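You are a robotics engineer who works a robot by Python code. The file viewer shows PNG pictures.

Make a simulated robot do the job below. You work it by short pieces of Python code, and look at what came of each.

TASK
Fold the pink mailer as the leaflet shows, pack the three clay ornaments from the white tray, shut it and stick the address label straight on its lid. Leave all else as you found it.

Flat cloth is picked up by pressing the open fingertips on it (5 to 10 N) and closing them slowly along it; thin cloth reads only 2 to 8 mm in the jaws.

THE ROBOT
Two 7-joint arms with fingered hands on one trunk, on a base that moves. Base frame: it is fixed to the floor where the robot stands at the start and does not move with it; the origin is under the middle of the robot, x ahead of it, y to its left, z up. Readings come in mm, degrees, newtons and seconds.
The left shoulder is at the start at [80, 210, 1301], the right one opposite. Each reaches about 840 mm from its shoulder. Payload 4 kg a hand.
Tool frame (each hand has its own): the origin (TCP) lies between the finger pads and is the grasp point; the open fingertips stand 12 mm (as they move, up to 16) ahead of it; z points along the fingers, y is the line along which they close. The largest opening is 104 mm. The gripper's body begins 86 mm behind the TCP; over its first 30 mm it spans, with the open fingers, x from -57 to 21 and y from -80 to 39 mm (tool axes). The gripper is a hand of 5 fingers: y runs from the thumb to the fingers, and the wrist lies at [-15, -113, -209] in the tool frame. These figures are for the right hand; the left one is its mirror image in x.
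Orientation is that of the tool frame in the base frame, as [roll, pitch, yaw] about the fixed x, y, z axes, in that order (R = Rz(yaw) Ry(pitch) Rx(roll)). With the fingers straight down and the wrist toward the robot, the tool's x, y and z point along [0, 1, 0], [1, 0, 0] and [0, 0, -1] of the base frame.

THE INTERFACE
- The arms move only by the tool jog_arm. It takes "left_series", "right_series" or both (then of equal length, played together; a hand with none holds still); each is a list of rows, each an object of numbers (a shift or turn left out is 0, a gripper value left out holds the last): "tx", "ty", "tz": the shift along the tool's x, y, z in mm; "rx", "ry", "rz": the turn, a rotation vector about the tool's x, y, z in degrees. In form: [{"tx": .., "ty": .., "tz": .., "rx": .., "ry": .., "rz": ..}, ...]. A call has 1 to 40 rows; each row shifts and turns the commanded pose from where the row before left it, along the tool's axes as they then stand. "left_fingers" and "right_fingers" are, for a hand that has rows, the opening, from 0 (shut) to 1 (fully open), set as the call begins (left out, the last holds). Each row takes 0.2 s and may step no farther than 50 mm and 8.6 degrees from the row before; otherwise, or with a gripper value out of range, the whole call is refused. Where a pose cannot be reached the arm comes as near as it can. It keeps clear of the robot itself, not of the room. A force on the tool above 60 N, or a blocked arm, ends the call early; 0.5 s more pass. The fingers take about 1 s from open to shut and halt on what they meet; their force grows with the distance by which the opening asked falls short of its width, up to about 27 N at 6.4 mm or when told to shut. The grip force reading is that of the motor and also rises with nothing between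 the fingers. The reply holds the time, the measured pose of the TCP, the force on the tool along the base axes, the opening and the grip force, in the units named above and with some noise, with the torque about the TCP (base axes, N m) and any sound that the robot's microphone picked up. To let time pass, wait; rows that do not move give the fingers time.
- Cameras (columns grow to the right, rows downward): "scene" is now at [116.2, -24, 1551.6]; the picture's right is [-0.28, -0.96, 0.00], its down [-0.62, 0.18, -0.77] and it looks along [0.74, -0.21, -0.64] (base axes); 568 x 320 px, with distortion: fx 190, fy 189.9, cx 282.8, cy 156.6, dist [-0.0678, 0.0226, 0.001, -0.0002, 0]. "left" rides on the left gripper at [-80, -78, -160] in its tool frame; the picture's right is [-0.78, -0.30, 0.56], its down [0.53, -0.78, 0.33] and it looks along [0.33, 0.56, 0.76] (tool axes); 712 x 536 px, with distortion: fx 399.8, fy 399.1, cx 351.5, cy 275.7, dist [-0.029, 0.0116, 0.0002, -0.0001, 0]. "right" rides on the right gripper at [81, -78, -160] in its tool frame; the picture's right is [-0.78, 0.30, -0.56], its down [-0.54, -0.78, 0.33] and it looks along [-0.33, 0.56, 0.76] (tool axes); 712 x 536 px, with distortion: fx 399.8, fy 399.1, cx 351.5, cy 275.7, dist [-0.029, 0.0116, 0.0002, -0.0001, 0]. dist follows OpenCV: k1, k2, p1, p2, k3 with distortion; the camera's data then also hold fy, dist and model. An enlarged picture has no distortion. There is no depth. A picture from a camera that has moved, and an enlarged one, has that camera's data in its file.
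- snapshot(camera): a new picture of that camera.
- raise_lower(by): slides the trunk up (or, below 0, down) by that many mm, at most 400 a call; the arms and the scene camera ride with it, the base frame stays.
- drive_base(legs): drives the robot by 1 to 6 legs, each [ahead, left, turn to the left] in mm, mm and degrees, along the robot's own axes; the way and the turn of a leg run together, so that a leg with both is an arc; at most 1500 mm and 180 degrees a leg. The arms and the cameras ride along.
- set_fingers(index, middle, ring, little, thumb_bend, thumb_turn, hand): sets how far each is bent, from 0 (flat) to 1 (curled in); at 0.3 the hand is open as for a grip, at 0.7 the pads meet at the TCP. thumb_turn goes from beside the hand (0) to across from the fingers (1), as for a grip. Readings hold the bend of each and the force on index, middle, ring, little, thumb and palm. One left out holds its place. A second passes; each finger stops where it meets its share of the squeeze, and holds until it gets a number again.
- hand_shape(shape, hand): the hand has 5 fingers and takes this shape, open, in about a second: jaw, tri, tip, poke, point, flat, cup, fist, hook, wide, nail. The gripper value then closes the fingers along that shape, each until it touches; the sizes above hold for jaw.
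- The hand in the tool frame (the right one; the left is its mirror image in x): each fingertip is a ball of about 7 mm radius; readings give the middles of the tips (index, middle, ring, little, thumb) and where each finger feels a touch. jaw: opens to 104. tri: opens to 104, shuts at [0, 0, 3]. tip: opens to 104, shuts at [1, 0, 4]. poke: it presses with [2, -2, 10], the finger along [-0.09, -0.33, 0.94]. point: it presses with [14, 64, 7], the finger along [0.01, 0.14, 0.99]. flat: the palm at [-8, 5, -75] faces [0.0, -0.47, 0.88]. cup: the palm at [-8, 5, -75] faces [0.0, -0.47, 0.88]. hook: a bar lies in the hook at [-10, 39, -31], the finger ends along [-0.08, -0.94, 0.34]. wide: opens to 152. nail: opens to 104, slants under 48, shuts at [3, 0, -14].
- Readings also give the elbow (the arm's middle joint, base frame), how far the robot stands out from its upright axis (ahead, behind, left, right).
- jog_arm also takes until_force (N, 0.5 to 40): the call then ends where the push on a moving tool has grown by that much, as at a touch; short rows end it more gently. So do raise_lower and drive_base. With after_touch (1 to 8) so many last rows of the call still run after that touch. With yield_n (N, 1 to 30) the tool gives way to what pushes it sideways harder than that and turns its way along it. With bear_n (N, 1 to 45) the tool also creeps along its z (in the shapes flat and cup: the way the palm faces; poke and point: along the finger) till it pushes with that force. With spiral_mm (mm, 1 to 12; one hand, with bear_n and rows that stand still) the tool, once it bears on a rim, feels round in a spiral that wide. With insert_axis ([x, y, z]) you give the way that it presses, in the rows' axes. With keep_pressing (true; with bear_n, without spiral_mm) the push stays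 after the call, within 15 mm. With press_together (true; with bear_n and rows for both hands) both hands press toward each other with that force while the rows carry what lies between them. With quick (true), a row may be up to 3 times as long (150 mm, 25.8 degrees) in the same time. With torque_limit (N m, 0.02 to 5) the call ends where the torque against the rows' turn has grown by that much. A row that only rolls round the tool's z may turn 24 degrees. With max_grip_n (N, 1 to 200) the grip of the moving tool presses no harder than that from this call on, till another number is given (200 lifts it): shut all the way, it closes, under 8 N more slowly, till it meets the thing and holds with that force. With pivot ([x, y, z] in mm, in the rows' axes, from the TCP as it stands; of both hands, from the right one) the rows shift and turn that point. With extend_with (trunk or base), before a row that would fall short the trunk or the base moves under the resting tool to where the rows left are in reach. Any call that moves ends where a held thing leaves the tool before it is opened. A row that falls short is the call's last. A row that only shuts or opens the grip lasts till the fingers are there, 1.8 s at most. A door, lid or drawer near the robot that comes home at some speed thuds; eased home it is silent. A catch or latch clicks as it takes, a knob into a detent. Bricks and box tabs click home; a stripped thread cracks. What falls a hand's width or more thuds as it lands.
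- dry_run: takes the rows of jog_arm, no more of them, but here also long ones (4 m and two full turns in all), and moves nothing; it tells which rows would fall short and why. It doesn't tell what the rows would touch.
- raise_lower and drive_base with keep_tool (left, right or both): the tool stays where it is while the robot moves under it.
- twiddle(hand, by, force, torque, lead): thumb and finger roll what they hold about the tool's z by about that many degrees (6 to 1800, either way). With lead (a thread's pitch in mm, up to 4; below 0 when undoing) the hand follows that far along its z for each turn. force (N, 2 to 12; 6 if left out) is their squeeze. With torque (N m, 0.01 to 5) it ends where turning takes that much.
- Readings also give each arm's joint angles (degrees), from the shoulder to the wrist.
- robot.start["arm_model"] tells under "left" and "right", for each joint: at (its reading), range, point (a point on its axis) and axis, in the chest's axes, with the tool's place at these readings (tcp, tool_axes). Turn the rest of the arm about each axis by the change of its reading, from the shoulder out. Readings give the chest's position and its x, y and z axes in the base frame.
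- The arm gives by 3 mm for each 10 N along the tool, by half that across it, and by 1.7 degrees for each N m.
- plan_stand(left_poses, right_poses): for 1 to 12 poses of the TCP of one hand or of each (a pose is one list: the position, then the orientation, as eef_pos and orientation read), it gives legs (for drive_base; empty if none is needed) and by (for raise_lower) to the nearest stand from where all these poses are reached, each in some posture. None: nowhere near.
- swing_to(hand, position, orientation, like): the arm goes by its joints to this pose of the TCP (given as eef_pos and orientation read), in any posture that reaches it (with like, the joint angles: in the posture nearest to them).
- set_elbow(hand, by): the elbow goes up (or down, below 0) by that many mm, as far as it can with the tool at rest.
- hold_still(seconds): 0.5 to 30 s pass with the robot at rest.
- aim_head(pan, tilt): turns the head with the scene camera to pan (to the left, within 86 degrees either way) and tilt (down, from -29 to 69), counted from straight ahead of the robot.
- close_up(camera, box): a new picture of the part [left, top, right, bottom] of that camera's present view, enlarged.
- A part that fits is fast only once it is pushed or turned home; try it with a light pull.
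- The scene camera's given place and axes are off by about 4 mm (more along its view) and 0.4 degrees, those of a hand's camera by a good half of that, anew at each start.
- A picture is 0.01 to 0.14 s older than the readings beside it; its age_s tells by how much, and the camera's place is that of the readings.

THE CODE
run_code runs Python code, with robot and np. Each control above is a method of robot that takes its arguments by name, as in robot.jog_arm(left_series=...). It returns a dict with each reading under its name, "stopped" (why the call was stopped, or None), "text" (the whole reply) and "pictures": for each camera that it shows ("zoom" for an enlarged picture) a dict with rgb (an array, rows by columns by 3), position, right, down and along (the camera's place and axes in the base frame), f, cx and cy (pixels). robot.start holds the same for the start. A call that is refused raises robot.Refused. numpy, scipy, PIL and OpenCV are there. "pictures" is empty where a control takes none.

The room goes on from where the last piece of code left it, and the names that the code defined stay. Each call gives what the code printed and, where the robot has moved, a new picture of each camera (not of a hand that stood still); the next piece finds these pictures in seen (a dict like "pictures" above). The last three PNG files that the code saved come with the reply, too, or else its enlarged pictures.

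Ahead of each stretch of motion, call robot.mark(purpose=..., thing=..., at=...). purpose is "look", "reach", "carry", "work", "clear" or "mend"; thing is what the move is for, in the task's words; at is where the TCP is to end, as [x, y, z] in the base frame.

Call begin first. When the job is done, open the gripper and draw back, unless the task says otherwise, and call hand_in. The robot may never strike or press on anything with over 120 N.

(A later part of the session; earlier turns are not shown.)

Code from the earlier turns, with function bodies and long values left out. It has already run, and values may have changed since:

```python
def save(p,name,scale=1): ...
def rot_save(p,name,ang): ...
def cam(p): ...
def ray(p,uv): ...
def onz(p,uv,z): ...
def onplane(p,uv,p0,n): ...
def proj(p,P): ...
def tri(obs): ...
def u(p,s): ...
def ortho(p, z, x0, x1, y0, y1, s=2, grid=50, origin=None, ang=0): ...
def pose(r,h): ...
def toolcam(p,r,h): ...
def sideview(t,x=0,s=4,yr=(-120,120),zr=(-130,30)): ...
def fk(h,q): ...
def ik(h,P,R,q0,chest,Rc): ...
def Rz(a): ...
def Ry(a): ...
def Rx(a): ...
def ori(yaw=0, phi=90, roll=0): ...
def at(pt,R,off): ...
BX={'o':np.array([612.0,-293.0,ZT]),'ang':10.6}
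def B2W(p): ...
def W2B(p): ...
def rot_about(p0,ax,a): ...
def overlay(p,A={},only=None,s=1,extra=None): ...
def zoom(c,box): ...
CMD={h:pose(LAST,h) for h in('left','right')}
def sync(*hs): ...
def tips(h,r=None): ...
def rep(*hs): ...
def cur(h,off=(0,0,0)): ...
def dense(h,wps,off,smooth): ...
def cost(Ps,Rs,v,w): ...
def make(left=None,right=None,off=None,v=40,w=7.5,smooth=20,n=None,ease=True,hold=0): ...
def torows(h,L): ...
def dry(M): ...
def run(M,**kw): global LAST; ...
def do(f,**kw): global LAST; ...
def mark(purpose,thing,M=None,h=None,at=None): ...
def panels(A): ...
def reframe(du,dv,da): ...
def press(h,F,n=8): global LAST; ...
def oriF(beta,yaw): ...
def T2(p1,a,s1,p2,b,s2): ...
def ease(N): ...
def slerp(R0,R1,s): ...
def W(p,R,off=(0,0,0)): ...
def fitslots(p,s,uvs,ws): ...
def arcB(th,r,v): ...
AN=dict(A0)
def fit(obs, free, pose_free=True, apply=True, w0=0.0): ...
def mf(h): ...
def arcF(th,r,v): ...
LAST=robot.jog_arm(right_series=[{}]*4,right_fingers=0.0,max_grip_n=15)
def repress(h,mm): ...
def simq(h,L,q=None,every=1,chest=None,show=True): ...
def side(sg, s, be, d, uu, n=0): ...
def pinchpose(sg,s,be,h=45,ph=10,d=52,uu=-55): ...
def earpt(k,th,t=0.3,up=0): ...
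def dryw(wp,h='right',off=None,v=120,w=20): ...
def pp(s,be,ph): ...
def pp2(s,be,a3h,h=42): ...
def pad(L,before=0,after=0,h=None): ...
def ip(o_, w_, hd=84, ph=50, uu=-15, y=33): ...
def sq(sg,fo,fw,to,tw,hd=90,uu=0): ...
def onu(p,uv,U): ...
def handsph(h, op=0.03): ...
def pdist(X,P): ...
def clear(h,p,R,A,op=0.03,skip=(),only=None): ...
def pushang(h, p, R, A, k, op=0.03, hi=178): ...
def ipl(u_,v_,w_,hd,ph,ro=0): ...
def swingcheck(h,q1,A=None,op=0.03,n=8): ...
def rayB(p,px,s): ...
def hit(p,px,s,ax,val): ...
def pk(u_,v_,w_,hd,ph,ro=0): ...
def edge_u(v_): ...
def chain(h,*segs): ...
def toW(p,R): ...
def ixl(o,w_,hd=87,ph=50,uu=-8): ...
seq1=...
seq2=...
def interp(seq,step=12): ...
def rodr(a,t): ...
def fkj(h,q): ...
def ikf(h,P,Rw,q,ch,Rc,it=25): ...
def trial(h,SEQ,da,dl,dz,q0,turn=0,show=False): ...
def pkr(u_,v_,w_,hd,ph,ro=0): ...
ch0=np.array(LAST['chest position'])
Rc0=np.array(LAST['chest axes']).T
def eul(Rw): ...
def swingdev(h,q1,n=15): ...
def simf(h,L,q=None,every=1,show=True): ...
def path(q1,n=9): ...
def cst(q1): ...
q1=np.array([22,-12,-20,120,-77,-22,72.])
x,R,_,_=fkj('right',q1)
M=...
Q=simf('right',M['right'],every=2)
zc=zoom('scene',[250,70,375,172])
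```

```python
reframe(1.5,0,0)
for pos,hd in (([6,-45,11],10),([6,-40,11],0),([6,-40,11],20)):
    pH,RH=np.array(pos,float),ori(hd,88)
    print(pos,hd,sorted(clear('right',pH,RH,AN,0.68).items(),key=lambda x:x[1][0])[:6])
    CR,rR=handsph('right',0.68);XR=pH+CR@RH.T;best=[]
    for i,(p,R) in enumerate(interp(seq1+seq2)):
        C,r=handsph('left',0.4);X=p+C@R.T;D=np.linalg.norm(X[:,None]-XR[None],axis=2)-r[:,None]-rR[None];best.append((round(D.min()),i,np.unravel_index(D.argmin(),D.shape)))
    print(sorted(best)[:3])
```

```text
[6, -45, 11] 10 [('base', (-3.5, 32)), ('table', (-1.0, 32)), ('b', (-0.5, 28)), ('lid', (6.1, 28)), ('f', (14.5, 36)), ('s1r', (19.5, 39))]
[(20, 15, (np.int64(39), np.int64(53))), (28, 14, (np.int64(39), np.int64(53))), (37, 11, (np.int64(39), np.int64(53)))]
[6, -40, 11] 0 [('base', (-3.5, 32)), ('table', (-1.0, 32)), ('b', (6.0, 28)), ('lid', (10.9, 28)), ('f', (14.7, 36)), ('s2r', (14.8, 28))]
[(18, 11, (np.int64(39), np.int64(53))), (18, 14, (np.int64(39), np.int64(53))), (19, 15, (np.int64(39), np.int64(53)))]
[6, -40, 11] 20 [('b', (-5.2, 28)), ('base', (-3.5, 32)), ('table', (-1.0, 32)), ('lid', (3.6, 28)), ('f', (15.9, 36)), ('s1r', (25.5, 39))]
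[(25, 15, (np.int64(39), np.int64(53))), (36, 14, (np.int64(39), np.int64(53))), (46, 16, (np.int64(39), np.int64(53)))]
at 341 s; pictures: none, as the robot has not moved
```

```python
M=make(right=[(np.array([-22,-62,140.]),ori(2,72)),(np.array([1,-45,98.]),ori(5,88)),(np.array([1,-45,16.]),ori(5,90))],v=38,w=8.3,smooth=18)
for P,Rw in M['right'][5:]:
    print(W2B(P).round(0),sorted(clear('right',W2B(P),Rz(BX['ang']).T@Rw,AN,0.68).items(),key=lambda x:x[1][0])[:3])
run(M)
mark('work','floor of the mailer, held down',at=B2W([1,-45,11]))
run({'right':[CMD['right']]*4},bear_n=12,keep_pressing=True)
```

```text
[-32. -72. 155.] [('f', (55.4, 32)), ('lid', (62.3, 2)), ('s1r', (64.4, 32))]
[-23. -63. 141.] [('f', (47.5, 32)), ('lid', (49.3, 10)), ('wr', (51.6, 18))]
[-12. -55. 123.] [('lid', (34.0, 26)), ('wr', (34.6, 26)), ('f', (38.8, 32))]
[ -1. -47.  98.] [('lid', (14.3, 28)), ('wr', (19.6, 28)), ('f', (32.2, 32))]
[  1. -45.  62.] [('lid', (8.7, 28)), ('b', (15.8, 18)), ('s1r', (16.3, 24))]
[  1. -45.  31.] [('lid', (7.3, 28)), ('b', (8.2, 28)), ('f', (13.4, 36))]
[  1. -45.  16.] [('base', (3.0, 0)), ('table', (5.5, 0)), ('b', (6.1, 28))]
t 346.0 stopped None ["right joints allow a turn about the tool's z of: [130.0, -110.0]"]
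  right tcp [  1.6 -46.9  15.9] err [ 0.6 -1.9 -0.1] 0.4 F [-0.5  1.3 -0.3] w 71.1 ff [0.1, 0.1, 0.1, 0.0, 0.0, 0.0] q [51, 60, -90, 82, 39, -54, 36]
    idx [ 43.2 -37.4  11.6] mid [ 44.9 -53.7  10.9] thumb [-41.9 -50.3  12.5]
t 347.2 stopped None ["right joints allow a turn about the tool's z of: [130.0, -100.0]"]
  right tcp [  2.4 -45.   12. ] err [0. 0. 0.] 0.0 F [-0.5  0.  12.6] w 70.4 ff [1.9, 5.4, 0.0, 0.0, 5.2, 0.1] q [50, 59, -91, 81, 38, -53, 35]
    idx [ 44.  -35.6   8. ] mid [ 45.3 -52.6   9.3] thumb [-41.1 -48.4   8.3]
at 347 s; pictures: scene, right
```

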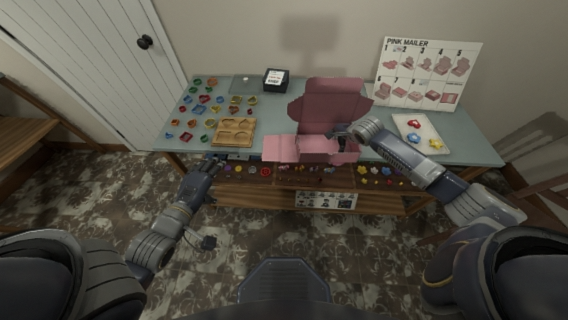

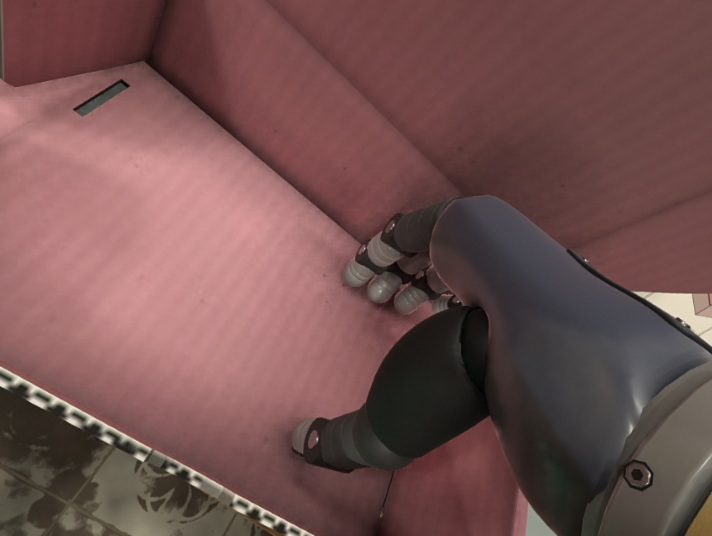

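```python
ch0=np.array(LAST['chest position']);Rc0=np.array(LAST['chest axes']).T;print(W2B(ch0))
for pos,o in (([-120,290,45],(-38,35)),([-120,290,30],(-40,30)),([-125,295,25],(-42,25)),([-120,290,50],(-35,42))):
    tL=toW(np.array(pos,float),ori(*o));qL,e,el=ikf('left',*tL,np.array([-5,-8,20,85,100,-67,-100.]),ch0,Rc0,60)
    print(pos,o,qL.round().astype(int).tolist(),round(e,1),swingdev('left',qL),W2B(el).round(),sorted(clear('left',np.array(pos,float),ori(*o),AN,1.0).items(),key=lambda x:x[1][0])[:2])
```

```text
[-581.3  177.6  391.3]
[-120, 290, 45] (-38, 35) [-4, -13, 16, 93, 104, -51, -104] 0.0 (102, 64, np.float64(-120.0)) [-590.  389.  104.] [('table', (-13.4, 32)), ('s2l', (86.2, 8))]
[-120, 290, 30] (-40, 30) [-3, -11, 17, 84, 112, -58, -114] 0.0 (123, 77, np.float64(-120.0)) [-578.  386.  100.] [('table', (-31.0, 32)), ('s2l', (76.2, 8))]
[-125, 295, 25] (-42, 25) [-2, -9, 18, 78, 117, -66, -119] 0.0 (141, 92, np.float64(-125.0)) [-568.  384.   98.] [('table', (-41.1, 52)), ('s2l', (78.8, 8))]
[-120, 290, 50] (-35, 42) [-7, -15, 15, 100, 91, -43, -90] 0.0 (78, 44, np.float64(-120.0)) [-599.  394.  106.] [('table', (-4.1, 32)), ('s2l', (85.1, 0))]
at 347 s; pictures: none, as the robot has not moved
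```

```python
tL=toW(np.array([-125,292,50.]),ori(-34,43));qL,e,el=ikf('left',*tL,np.array([-5,-8,20,85,100,-67,-100.]),ch0,Rc0,60)
p,R=pinchpose(1,0,0,42,18,50,-58.5);pre=(p-45*R[:,2],R)
mark('reach','left side panel of the mailer',at=B2W(p))
do('swing_to',hand='left',position=tL[0].round(1).tolist(),orientation=eul(tL[1]),like=qL.round(1).tolist());sync('left');rep();print(W2B(np.array(LAST['left_elbow'])))
M=make(left=[pre],v=30);simf('left',M['left'])
```

```text
t 350.6 stopped None []
  left tcp [-127.1  292.3   51. ] err [0. 0. 0.] 0.0 F [-0.7 -0.   0.6] w 96.2 ff [0.0, 0.0, 0.1, 0.0, 0.1, 0.0] q [-5, -17, 14, 102, 90, -42, -89]
    idx [-96.8 264.3  92.3] mid [-84.6 277.2  91. ] thumb [-160.3  314.4    6.7]
  right tcp [  2.5 -46.3  10.6] err [ 0.1 -1.3 -1.4] 0.3 F [-0.3  0.4 11.3] w 65.8 ff [4.4, 0.4, 0.0, 0.0, 6.6, 0.1] q [50, 59, -91, 81, 38, -53, 35]
    idx [ 39.6 -37.9   6.9] mid [ 44.8 -54.4   7.8] thumb [-37.1 -50.    7.2]
[-604.7  392.1  112.3]
0 [-122.  289.   46.] [-5, -15, 14, 98, 98, -44, -97] e 0.0 elbow [-601.  391.  108.]
1 [-112.  282.   36.] [-3, -12, 13, 89, 110, -50, -111] e 0.2 elbow [-584.  388.  103.]
2 [-102.  275.   27.] [-2, -8, 12, 78, 119, -58, -121] e 0.1 elbow [-562.  385.   98.]
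3 [-94. 269.  19.] [-1, -3, 12, 68, 125, -65, -128] e 0.0 elbow [-538.  384.   94.]
4 [-90. 266.  15.] [-1, -1, 12, 63, 127, -69, -131] e 0.0 elbow [-525.  384.   93.]
at 351 s; pictures: scene, right, left
```

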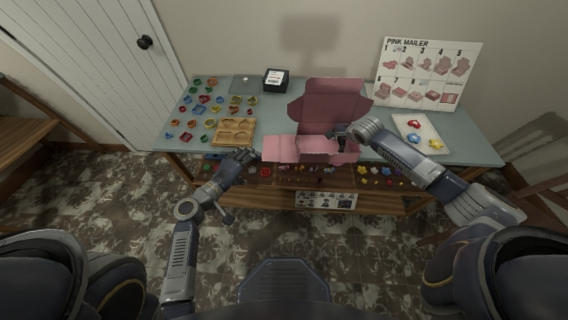

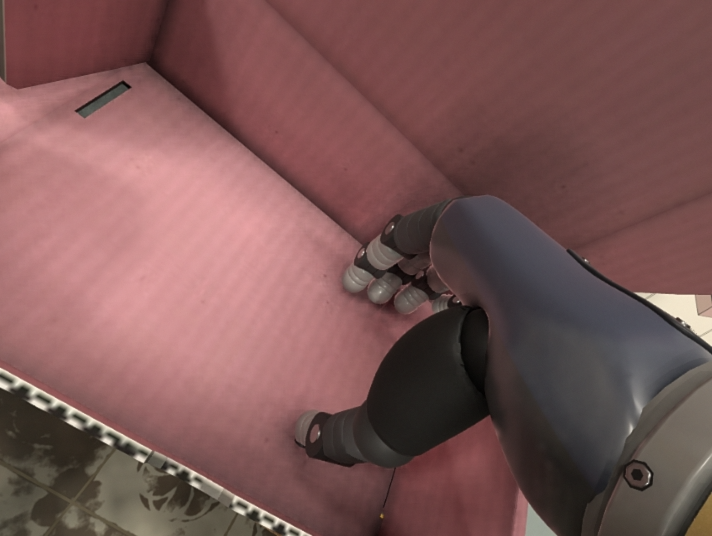

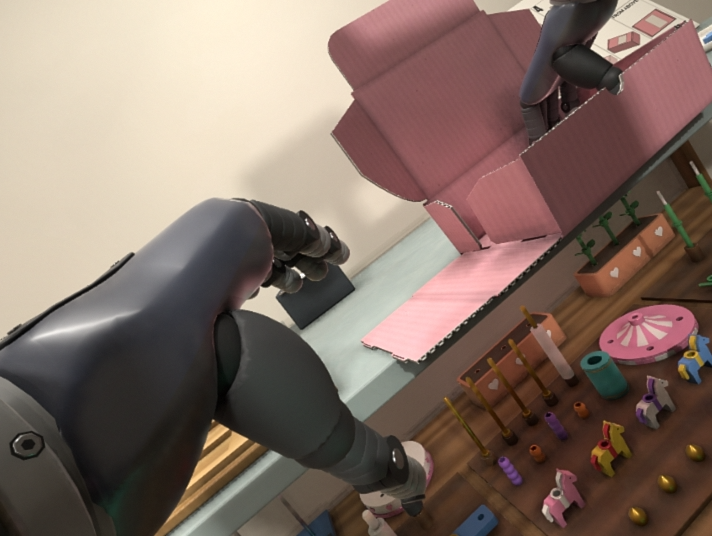

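```python
za=zoom('left',[350,170,610,366]);save(overlay(za,AN,s=1.6,only=['f','bl','fl','base','sl','s2l','b']),'a.png')
zc=zoom('scene',[255,115,365,172]);save(overlay(zc,AN,s=2,only=['f','bl','fl','base','sl','s2l','b']),'c.png')
```

```text
at 354 s; pictures: a.png, c.png
```

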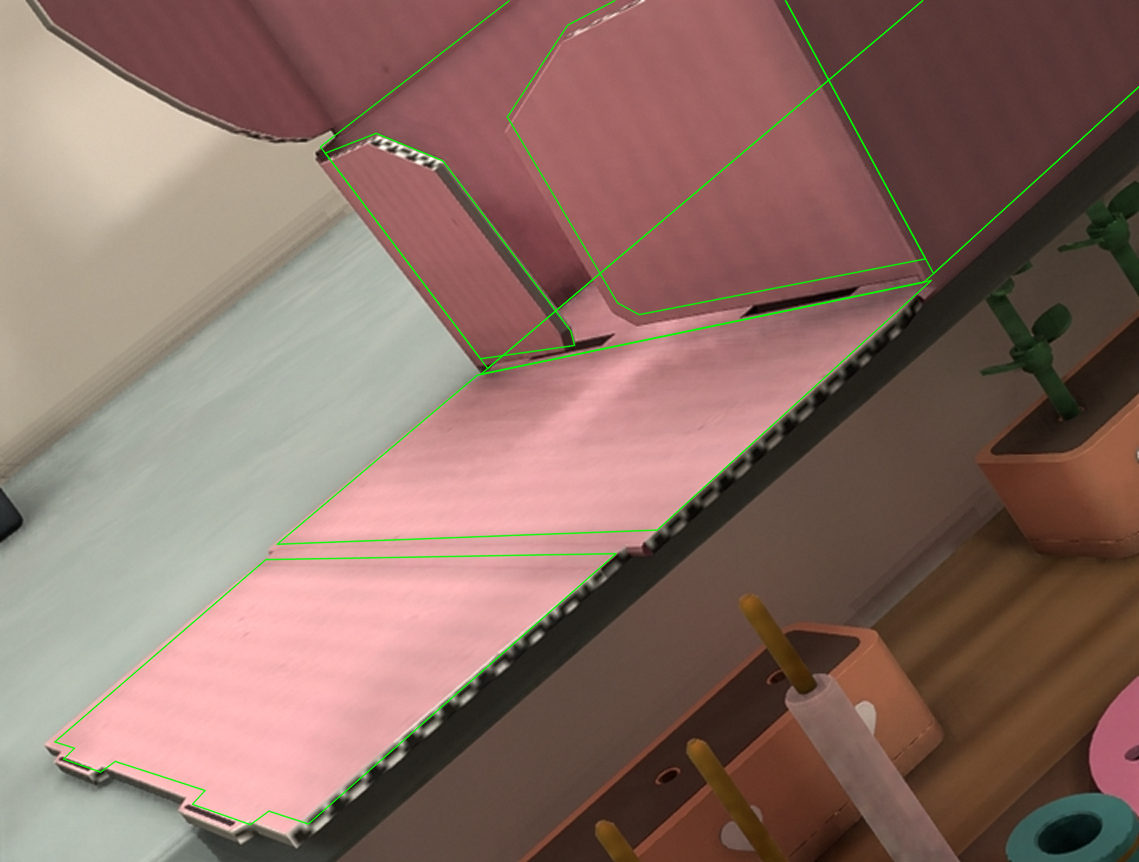

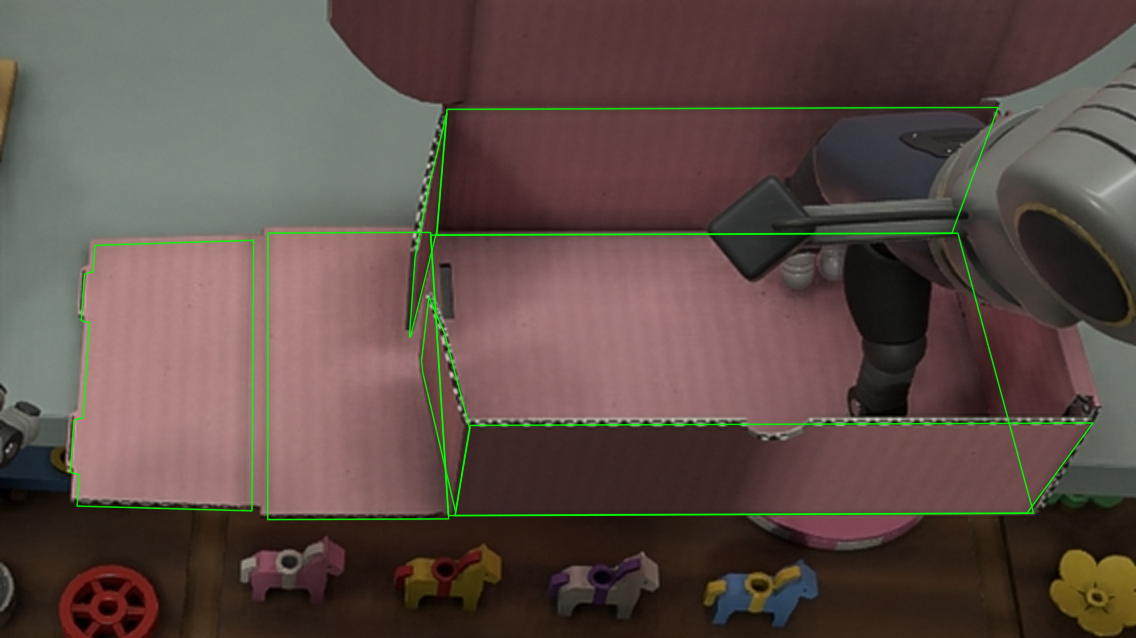

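```python
reframe(0.7,1.2,0)
PP=lambda s,b,d=50: pinchpose(1,s,b,42,18,d,-56)
p,R=PP(0,0);pre=(p-45*R[:,2],R)
M=make(left=[pre,(p,R)],v=26,smooth=12)
run(M,left_fingers=0.35,max_grip_n=200)
run({'left':[CMD['left']]},left_fingers=0.0)
print(LAST['left_touch']);rep('right')
zc=zoom('scene',[245,115,355,180]);save(overlay(zc,AN,s=2,only=['f','bl','fl','base','sl','s2l','b']),'c.png')
```

```text
t 358.1 stopped None ["left joints allow a turn about the tool's z of: [70.0, -40.0]"]
  left tcp [-54.6 237.8  -0.7] err [ 1.4  0.4 -1.7] 0.4 F [-1.1 -0.  -0.2] w 36.3 ff [0.1, 0.0, 0.0, 0.1, 0.1, 0.0] q [-3, 7, 9, 53, 130, -68, -137]
    idx [-51.4 226.3  21. ] mid [-38.8 238.6  21.8] thumb [-57.4 240.5 -25.5]
t 360.3 stopped None ["left joints allow a turn about the tool's z of: [70.0, -40.0]"]
  left tcp [-54.  238.1  -0.8] err [ 2.   0.7 -1.8] 0.4 F [0.3 1.5 1.1] w 0.0 ff [16.3, 5.1, 2.9, 0.0, 23.0, 0.0] q [-3, 7, 9, 52, 130, -68, -137]
    idx [-54.4 229.8   4.7] mid [-44.2 241.7   3.5] thumb [-53.5 236.7  -8.2]
[[-7.1, 2.1, 5.3], [10.1, 2.2, 4.7], [26.9, 0.6, 0.8], None, [-1.1, -3.0, 0.4]]
t 360.3 stopped None ["left joints allow a turn about the tool's z of: [70.0, -40.0]"]
  right tcp [  2.  -47.5  10.6] err [ 0.3 -1.3 -1.4] 0.3 F [-0.  -0.9 11.1] w 65.9 ff [5.0, 0.5, 0.0, 0.1, 5.7, 0.0] q [50, 59, -91, 81, 38, -53, 35]
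    idx [ 39.3 -39.    6.9] mid [ 44.3 -55.6   7.8] thumb [-38.8 -51.4   7.1]
at 360 s; pictures: scene, left, c.png
```

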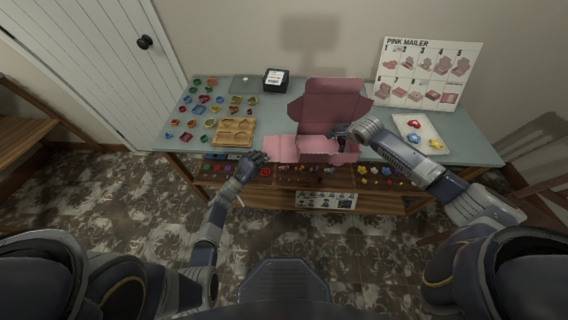

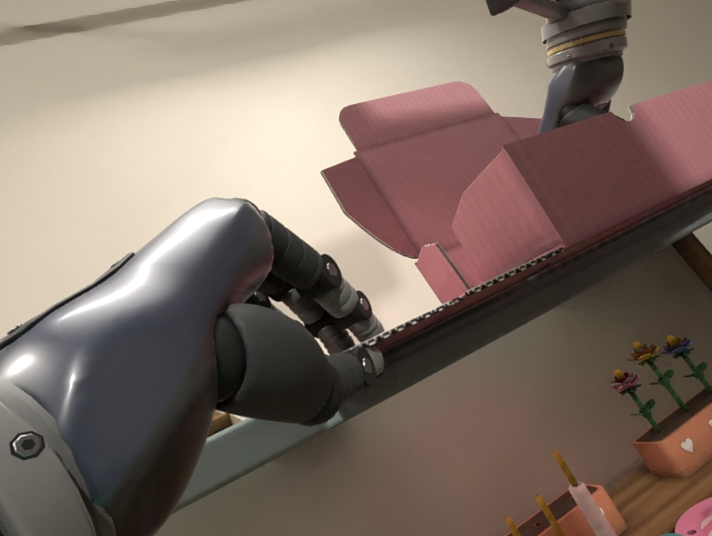

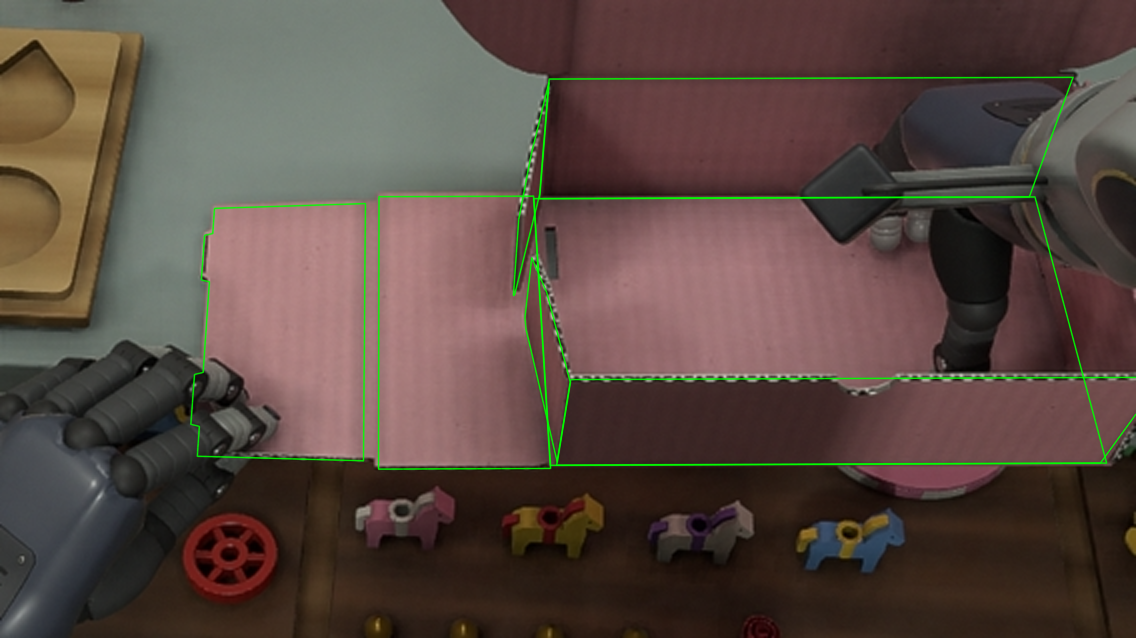

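```python
M=make(left=[PP(s,0) for s in range(6,82,6)],v=20,smooth=3)
mark('work','left side wall of the mailer',M)
run(M);rep('right')
AN['sl']=78
zc=zoom('scene',[245,105,355,180]);save(overlay(zc,AN,s=2,only=['f','bl','fl','base','sl','s2l','b']),'c.png')
```

```text
t 363.2 stopped None ["left joints allow a turn about the tool's z of: [200.0, -210.0]"]
  left tcp [-53.5 139.  123.6] err [2.5 0.8 0.1] 0.6 F [-1.1  5.9 -1.9] w 0.0 ff [13.3, 4.9, 2.7, 0.0, 26.9, 0.0] q [-23, 20, -10, 102, 2, -65, -59]
    idx [-55.9 134.9 115. ] mid [-42.8 136.5 130.2] thumb [-53.  147.6 120.5]
t 363.2 stopped None ["left joints allow a turn about the tool's z of: [200.0, -210.0]"]
  right tcp [  2.3 -48.4  11.9] err [ 0.6 -2.2 -0.1] 0.1 F [-0.6 -2.5 13.2] w 66.4 ff [6.0, 0.1, 0.1, 0.0, 6.9, 0.0] q [51, 59, -90, 81, 38, -53, 35]
    idx [ 40.7 -40.4   8.3] mid [ 45.4 -56.5   9.5] thumb [-37.6 -53.7   8.6]
at 363 s; pictures: scene, left, c.png
```

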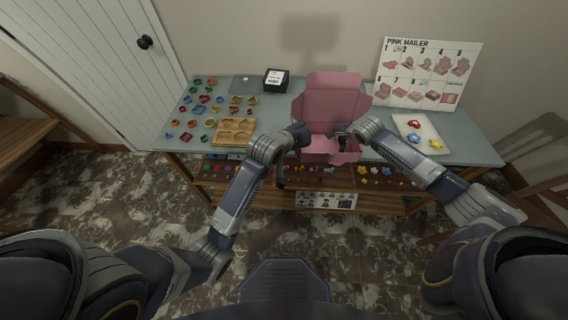

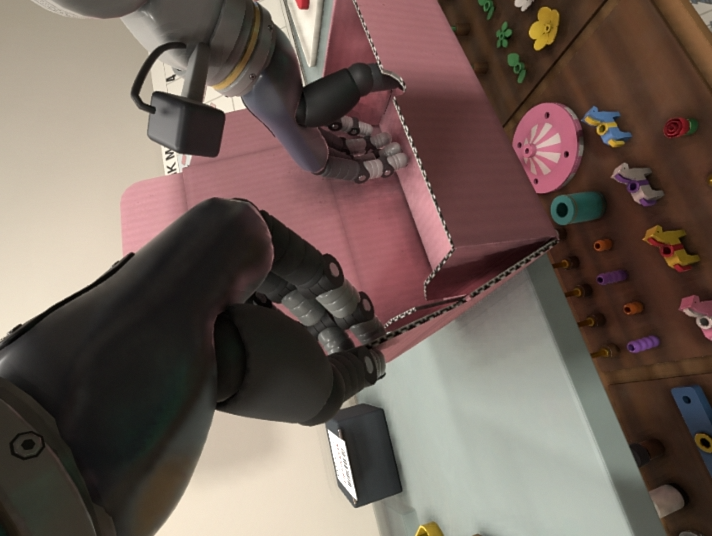

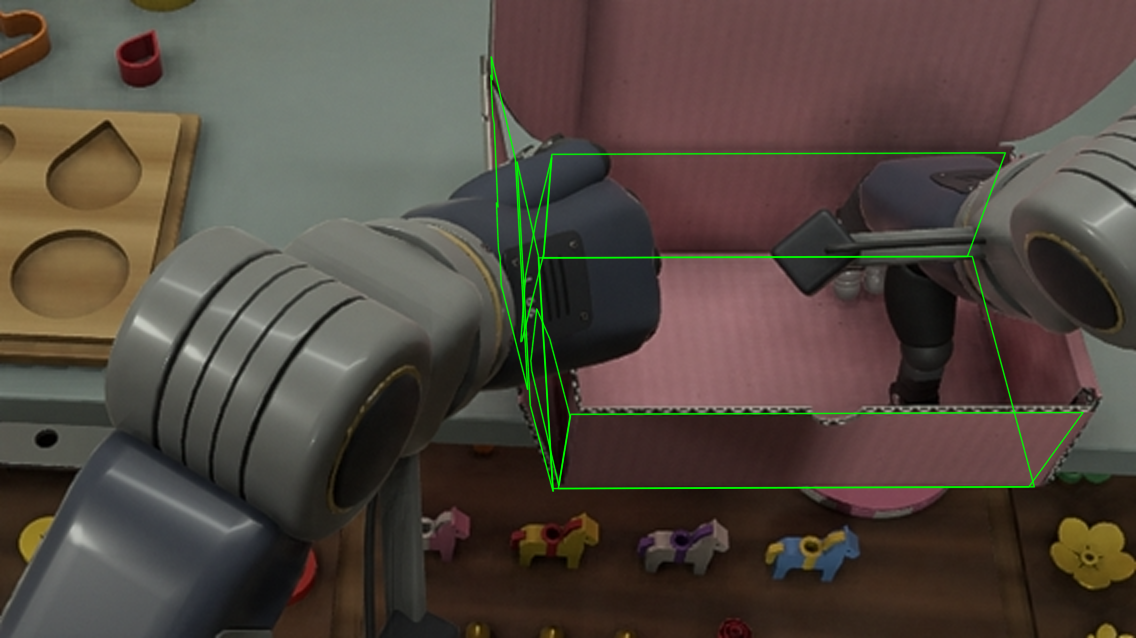

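```python
zc=zoom('scene',[270,66,380,150]);save(zc,'c.png',2)
pr=robot.snapshot(camera='right')['pictures']['right'];save(pr,'b.png',1.3)
za=zoom('left',[340,200,580,380]);save(overlay(za,AN,s=1.6,only=['f','bl','fl','base','sl','s2l','b']),'a.png')
```

```text
at 363 s; pictures: c.png, b.png, a.png
```

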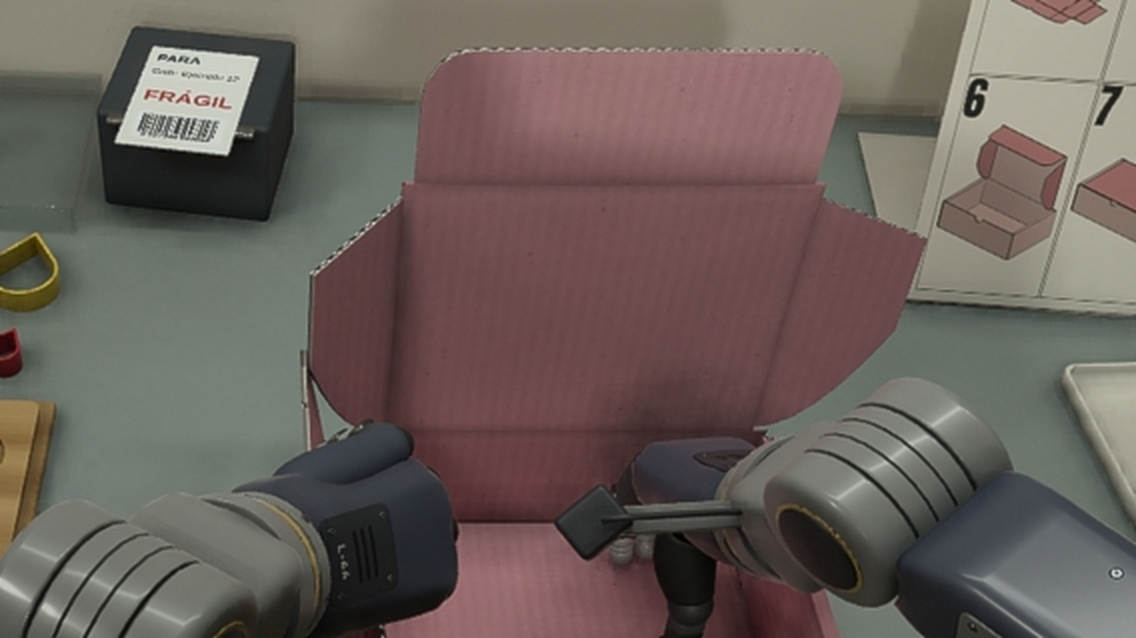

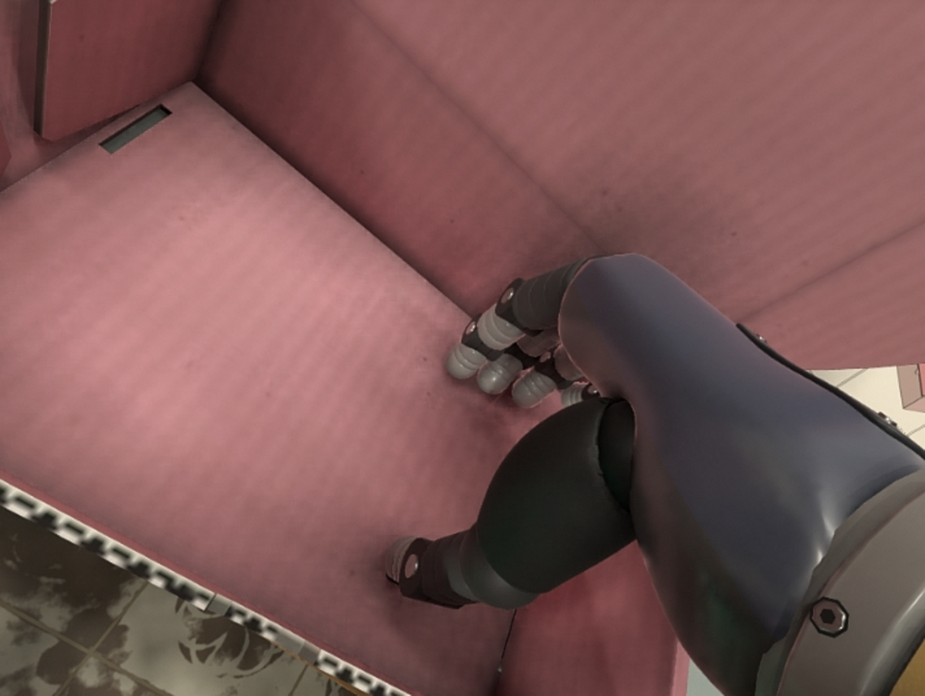

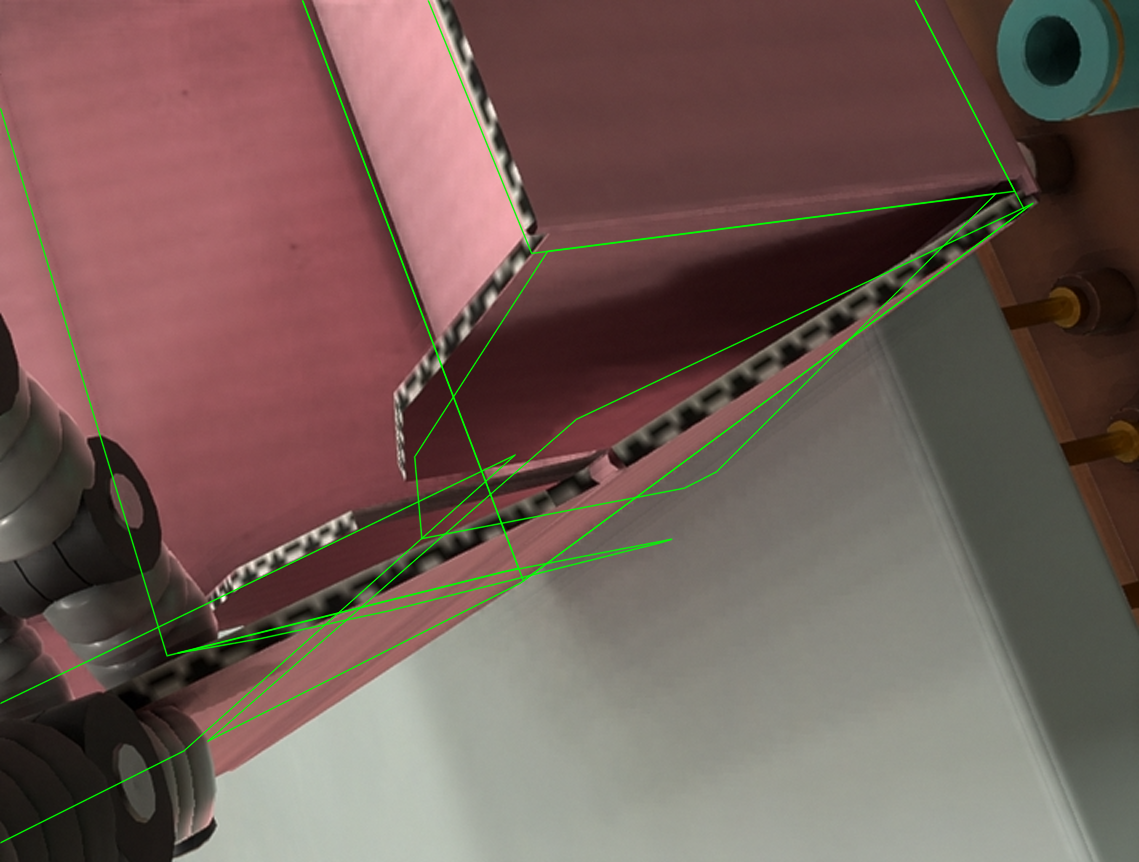

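```python
AN.update(sl=72,s1l=4,s2l=4,wl=45,lid=-15)
obs=[(zc,2,'lid',2,(403,184)),(zc,2,'lid',3,(825,184)),(zc,2,'wl',5,(312,274)),(zc,2,'wr',5,(926,238)),(zc,2,'b',3,(768,428)),(zc,2,'s2l',10,(307,352)),
 (za,1.6,'f',2,(537,236)),(za,1.6,'sl',0,(1025,195)),(za,1.6,'sl',1,(612,468)),(za,1.6,'fl',3,(402,475)),(za,1.6,'fl',4,(398,400)),(za,1.6,'bl',3,(353,522)),(za,1.6,'s2l',0,(552,500))]
fit(obs,['f','b','lid','bl','fl','wl','sl','s2l'])
P=panels(AN);print(P['wl'].round(0),P['s2l'].round(0),P['lid'].round(0))
save(overlay(zc,AN,s=2,only=['lid','wl','wr','s2l','b','tuck']),'c.png')
```

```text
pose [ 0.2 -3.6 -0.4] {'f': 83.5, 'b': 84.0, 'lid': -7.0, 'bl': 86.3, 'fl': 86.0, 'wl': 41.7, 'sl': 70.7, 's2l': 6.4} res [0.7 2.2 0.1 0.3 3.2 0.2 1.9 1.7 0.3 1.5 1.3 1.6 0.4]
[[ 79. 102.  72.]
 [ 71. 111.  77.]
 [ 63. 123.  90.]
 [ 58. 134. 110.]
 [ 53. 146. 138.]
 [ 65. 146. 189.]
 [108. 102. 200.]] [[-69. 137.  73.]
 [-66. 147. 139.]
 [-52. 147. 139.]
 [-50. 148. 142.]
 [-25. 148. 142.]
 [-24. 147. 139.]
 [ 24. 147. 139.]
 [ 25. 148. 142.]
 [ 50. 148. 142.]
 [ 52. 147. 139.]
 [ 66. 147. 139.]
 [ 69. 137.  73.]] [[  78. -102.   70.]
 [  78.  102.   70.]
 [ 110.  102.  206.]
 [ 110. -102.  206.]]
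at 363 s; pictures: c.png
```

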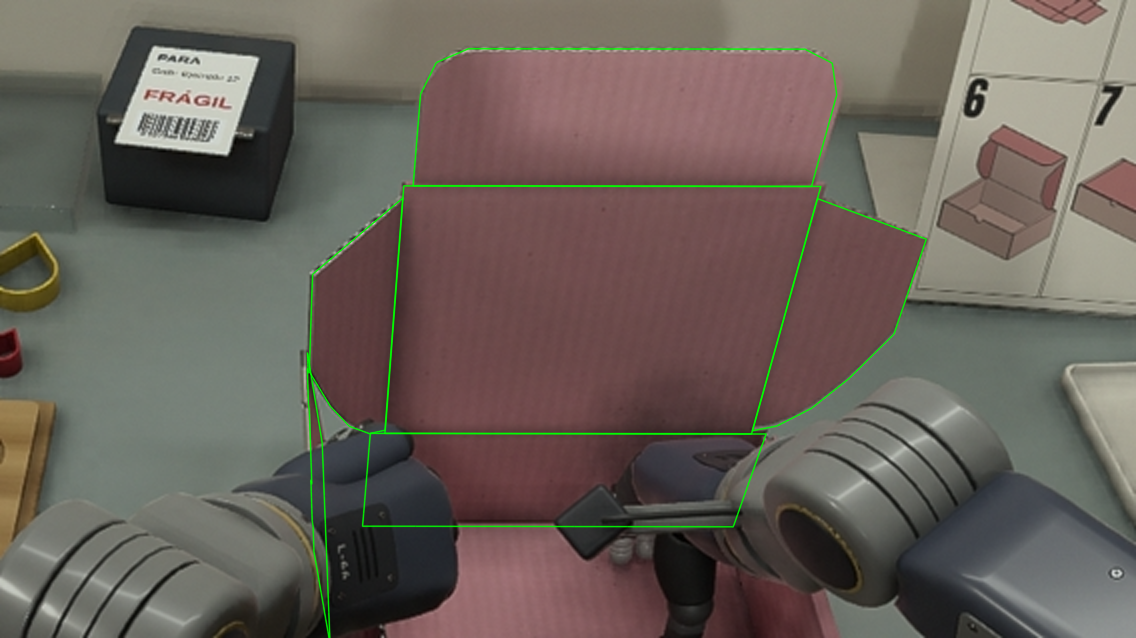

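```python
M=make(left=[PP(s,b,51) for s,b in((66,14),(58,30),(49,45),(41,60),(28,78),(16,96))],v=12,smooth=3)
simf('left',M['left'],every=3)
mark('work','left inner panel creases',M)
run(M);rep('right')
AN.update(sl=16,s1l=48,s2l=48)
zc=zoom('scene',[245,80,375,180]);save(overlay(zc,AN,s=2,only=['f','wl','lid','base','sl','s2l','b']),'c.png')
```

```text
0 [-56. 147. 122.] [-22, 20, -10, 101, 2, -66, -60] e 0.1 elbow [-424.  357.  104.]
3 [-56. 156. 106.] [-25, 25, -15, 96, -11, -75, -62] e 0.0 elbow [-405.  345.  112.]
6 [-56. 162.  77.] [-27, 26, -18, 89, -19, -77, -63] e 0.0 elbow [-402.  341.  114.]
7 [-56. 162.  73.] [-27, 26, -18, 88, -20, -77, -63] e 0.1 elbow [-402.  340.  114.]
t 365.2 stopped None ["left joints allow a turn about the tool's z of: [90.0, -170.0]"]
  left tcp [-54.2 161.1  71.6] err [ 1.8 -1.1 -1.2] 0.5 F [-0.8  1.6  2.7] w 0.0 ff [14.7, 4.3, 3.7, 0.0, 25.2, 0.0] q [-27, 26, -19, 88, -20, -77, -63]
    idx [-56.7 162.5  62.2] mid [-44.  155.3  74.4] thumb [-53.7 170.   73.8]
t 365.2 stopped None ["left joints allow a turn about the tool's z of: [90.0, -170.0]"]
  right tcp [  2.3 -44.3  11.1] err [ 0.5 -1.7 -0.9] 0.2 F [ 1.1 -1.8 13.3] w 66.4 ff [4.5, 1.0, 0.0, 0.1, 7.4, 0.0] q [50, 59, -90, 81, 38, -53, 35]
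    idx [ 41.8 -35.4   6.8] mid [ 45.5 -52.1   8.6] thumb [-38.3 -49.2   8.1]
at 365 s; pictures: scene, left, c.png
```

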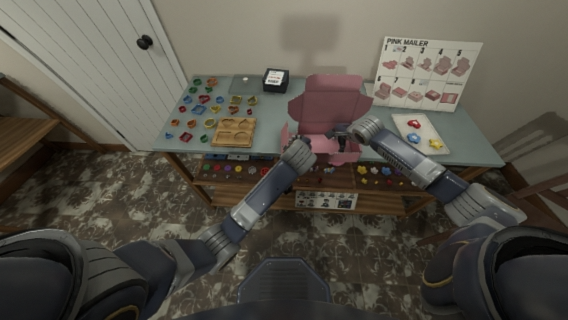

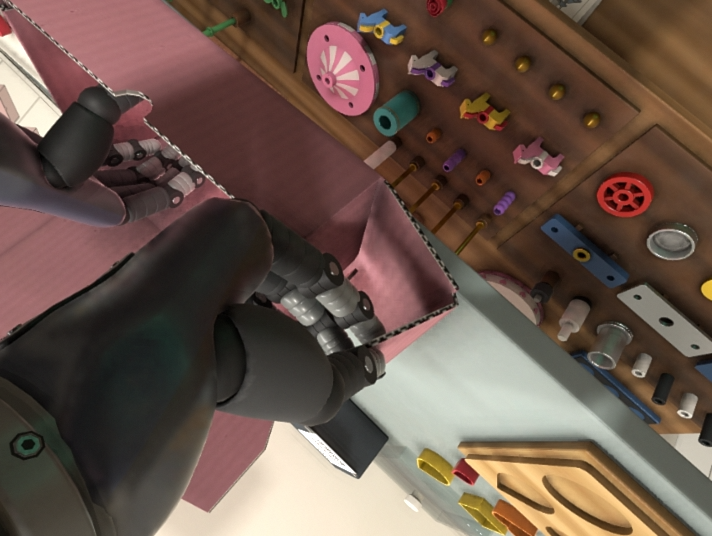

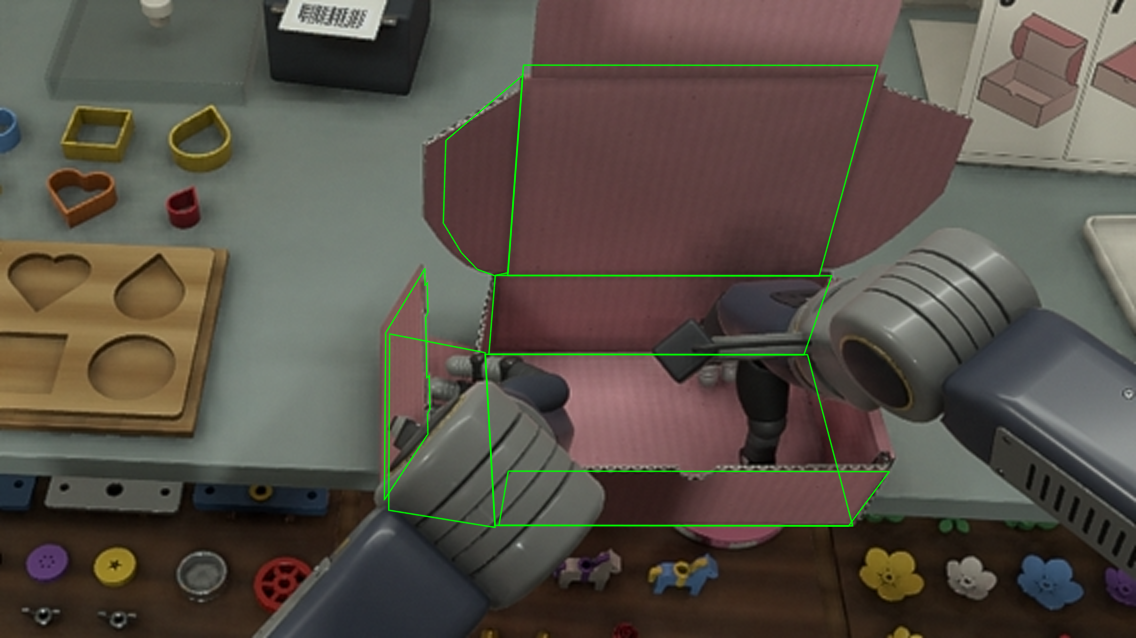

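```python
M=make(left=[PP(s,b,51) for s,b in((24,74),(31,48))],v=18,smooth=3)
run(M)
p,R=cur('left')
M=make(left=[(p-45*R[:,2],R),(np.array([-75,175,135.]),ori(-12,45,25)),(np.array([-5,141,130.]),ori(-4,45))],v=32,smooth=14)
M['left']=pad(M['left'],2,0,'left')
AN.update(sl=32,s1l=16,s2l=16,lid=-3,wl=27)
Q=simf('left',M['left'],show=False)
for (P,Rw),q in zip(M['left'],Q):
    print(W2B(P).round(0),q.round().astype(int).tolist(),sorted(clear('left',W2B(P),Rz(BX['ang']).T@Rw,AN,0.35).items(),key=lambda x:x[1][0])[:2])
```

```text
t 367.0 stopped None ["left joints allow a turn about the tool's z of: [210.0, -210.0]"]
  left tcp [-55.1 184.3  90.8] err [ 0.9 -0.3 -0.9] 0.2 F [-1.2 -0.8 -1.1] w 0.0 ff [16.2, 6.0, 2.6, 0.1, 24.3, 0.1] q [-16, 14, -9, 103, 8, -60, -68]
    idx [-55.7 180.   85.1] mid [-42.5 181.2  96. ] thumb [-54.7 191.6  88.8]
[-56. 185.  92.] [-16, 14, -9, 103, 8, -61, -68] [('s2l', (2.9, 32)), ('fl', (34.1, 2))]
[-56. 185.  92.] [-16, 14, -9, 103, 8, -61, -68] [('s2l', (2.9, 32)), ('fl', (34.1, 2))]
[-68. 182. 103.] [-17, 14, -10, 106, 7, -63, -66] [('s2l', (-1.9, 32)), ('fl', (39.8, 2))]
[-86. 177. 122.] [-19, 12, -10, 111, 4, -65, -61] [('s2l', (21.2, 32)), ('f', (52.8, 2))]
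[-86. 176. 125.] [-20, 10, -10, 111, 1, -60, -54] [('s2l', (22.5, 32)), ('f', (57.7, 0))]
[-84. 176. 126.] [-21, 7, -10, 112, -4, -54, -46] [('s2l', (22.3, 32)), ('f', (61.1, 0))]
[-82. 176. 128.] [-22, 5, -10, 111, -9, -48, -37] [('s2l', (22.1, 32)), ('f', (65.0, 0))]
[-81. 176. 129.] [-24, 4, -10, 111, -17, -44, -25] [('s2l', (22.0, 32)), ('fl', (69.1, 0))]
[-79. 175. 131.] [-25, 3, -10, 110, -27, -41, -12] [('s2l', (22.1, 32)), ('s1l', (71.2, 32))]
[-78. 175. 133.] [-27, 2, -11, 108, -37, -39, 3] [('s2l', (22.3, 32)), ('s1l', (70.1, 32))]
[-76. 175. 134.] [-29, 2, -11, 107, -48, -40, 18] [('s2l', (22.7, 32)), ('s1l', (69.1, 32))]
[-66. 171. 134.] [-29, 4, -12, 104, -54, -41, 30] [('s2l', (21.2, 32)), ('s1l', (65.1, 32))]
[-47. 162. 133.] [-29, 8, -11, 100, -55, -42, 38] [('s2l', (27.1, 32)), ('s1l', (62.0, 32))]
[-29. 152. 132.] [-30, 11, -10, 95, -56, -42, 47] [('s2l', (37.2, 32)), ('fl', (52.8, 32))]
[-13. 145. 131.] [-30, 15, -10, 91, -56, -42, 53] [('fl', (44.9, 32)), ('wl', (45.9, 8))]
[ -5. 141. 130.] [-30, 16, -9, 89, -56, -43, 57] [('wl', (38.5, 8)), ('fl', (43.0, 33))]
at 367 s; pictures: scene, left
```

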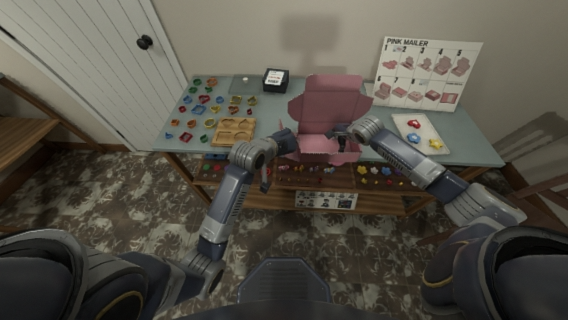

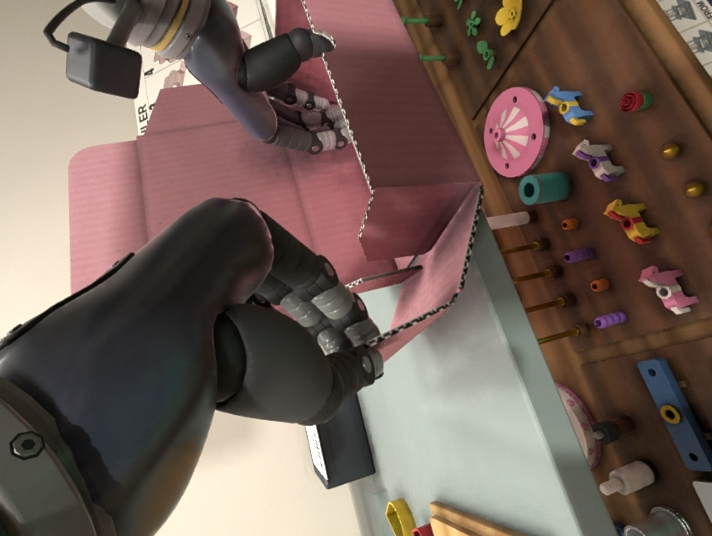

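```python
def handgap(pL,RL,opL,pR,RR,opR):
    C,r=handsph('left',opL);C2,r2=handsph('right',opR);D=np.linalg.norm((pL+C@RL.T)[:,None]-(pR+C2@RR.T)[None],axis=2)-r[:,None]-r2[None];return round(D.min()),tuple(int(i) for i in np.unravel_index(D.argmin(),D.shape))
RW=ori(-22,45)
M=make(left=[(p+[-42,0,18],R),(np.array([-70,175,135.]),ori(-25,42,20)),(np.array([5,146,130.]),RW)],v=34,smooth=14)
M['left']=pad(M['left'],2,0,'left')
for P,Rw in M['left'][2::2]+[toW(np.array([90,146,130.]),RW)]:
    print(W2B(P).round(0),sorted(clear('left',W2B(P),Rz(BX['ang']).T@Rw,AN,0.35).items(),key=lambda x:x[1][0])[:2],handgap(W2B(P),Rz(BX['ang']).T@Rw,.35,*cur('right'),.62))
mark('reach','left wing of the lid',M)
run(M,left_fingers=0.35)
run({'right':[CMD['right']]*3},bear_n=20,keep_pressing=True)
zc=zoom('scene',[245,72,375,180]);save(overlay(zc,AN,s=2,only=['f','wl','lid','base','sl','s2l','b']),'c.png')
```

```text
[-72. 185.  98.] [('s2l', (4.2, 32)), ('f', (39.1, 2))] (80, (28, 53))
[-93. 183. 114.] [('s2l', (24.6, 32)), ('f', (54.5, 2))] (82, (12, 53))
[-86. 180. 121.] [('s2l', (19.7, 32)), ('f', (62.5, 0))] (78, (4, 53))
[-78. 178. 127.] [('s2l', (16.1, 32)), ('s1l', (66.2, 32))] (80, (4, 53))
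[-70. 175. 134.] [('s2l', (15.3, 32)), ('s1l', (65.2, 32))] (85, (4, 53))
[-27. 158. 132.] [('s2l', (22.7, 34)), ('wl', (59.5, 16))] (91, (7, 53))
[  5. 146. 130.] [('wl', (25.0, 16)), ('s2l', (32.6, 36))] (95, (47, 53))
[ 90. 146. 130.] [('wl', (-4.4, 5)), ('lid', (25.6, 2))] (60, (53, 53))
t 371.6 stopped None ["left joints allow a turn about the tool's z of: [0.0, 0.0]"]
  left tcp [  7.1 145.6 128.6] err [ 2.1 -0.4 -1.4] 0.2 F [-0.1  0.4 -1.2] w 35.6 ff [0.1, 0.0, 0.0, 0.0, 0.0, 0.0] q [-19, 14, -8, 92, -10, -24, 11]
    idx [ 23.6 132.5 143.4] mid [ 30.2 148.7 144.1] thumb [ -8.  151.6 108.2]
t 372.4 stopped None ["right joints allow a turn about the tool's z of: [130.0, -100.0]"]
  right tcp [  2.7 -44.2  11. ] err [0. 0. 0.] 0.0 F [ 0.2 -2.2 19.5] w 66.2 ff [6.4, 1.3, 0.0, 0.1, 11.7, 0.0] q [50, 58, -90, 81, 38, -53, 35]
    idx [ 42.2 -35.3   6.8] mid [ 44.6 -51.4   8.1] thumb [-37.9 -49.1   7.9]
at 372 s; pictures: scene, left, c.png
```

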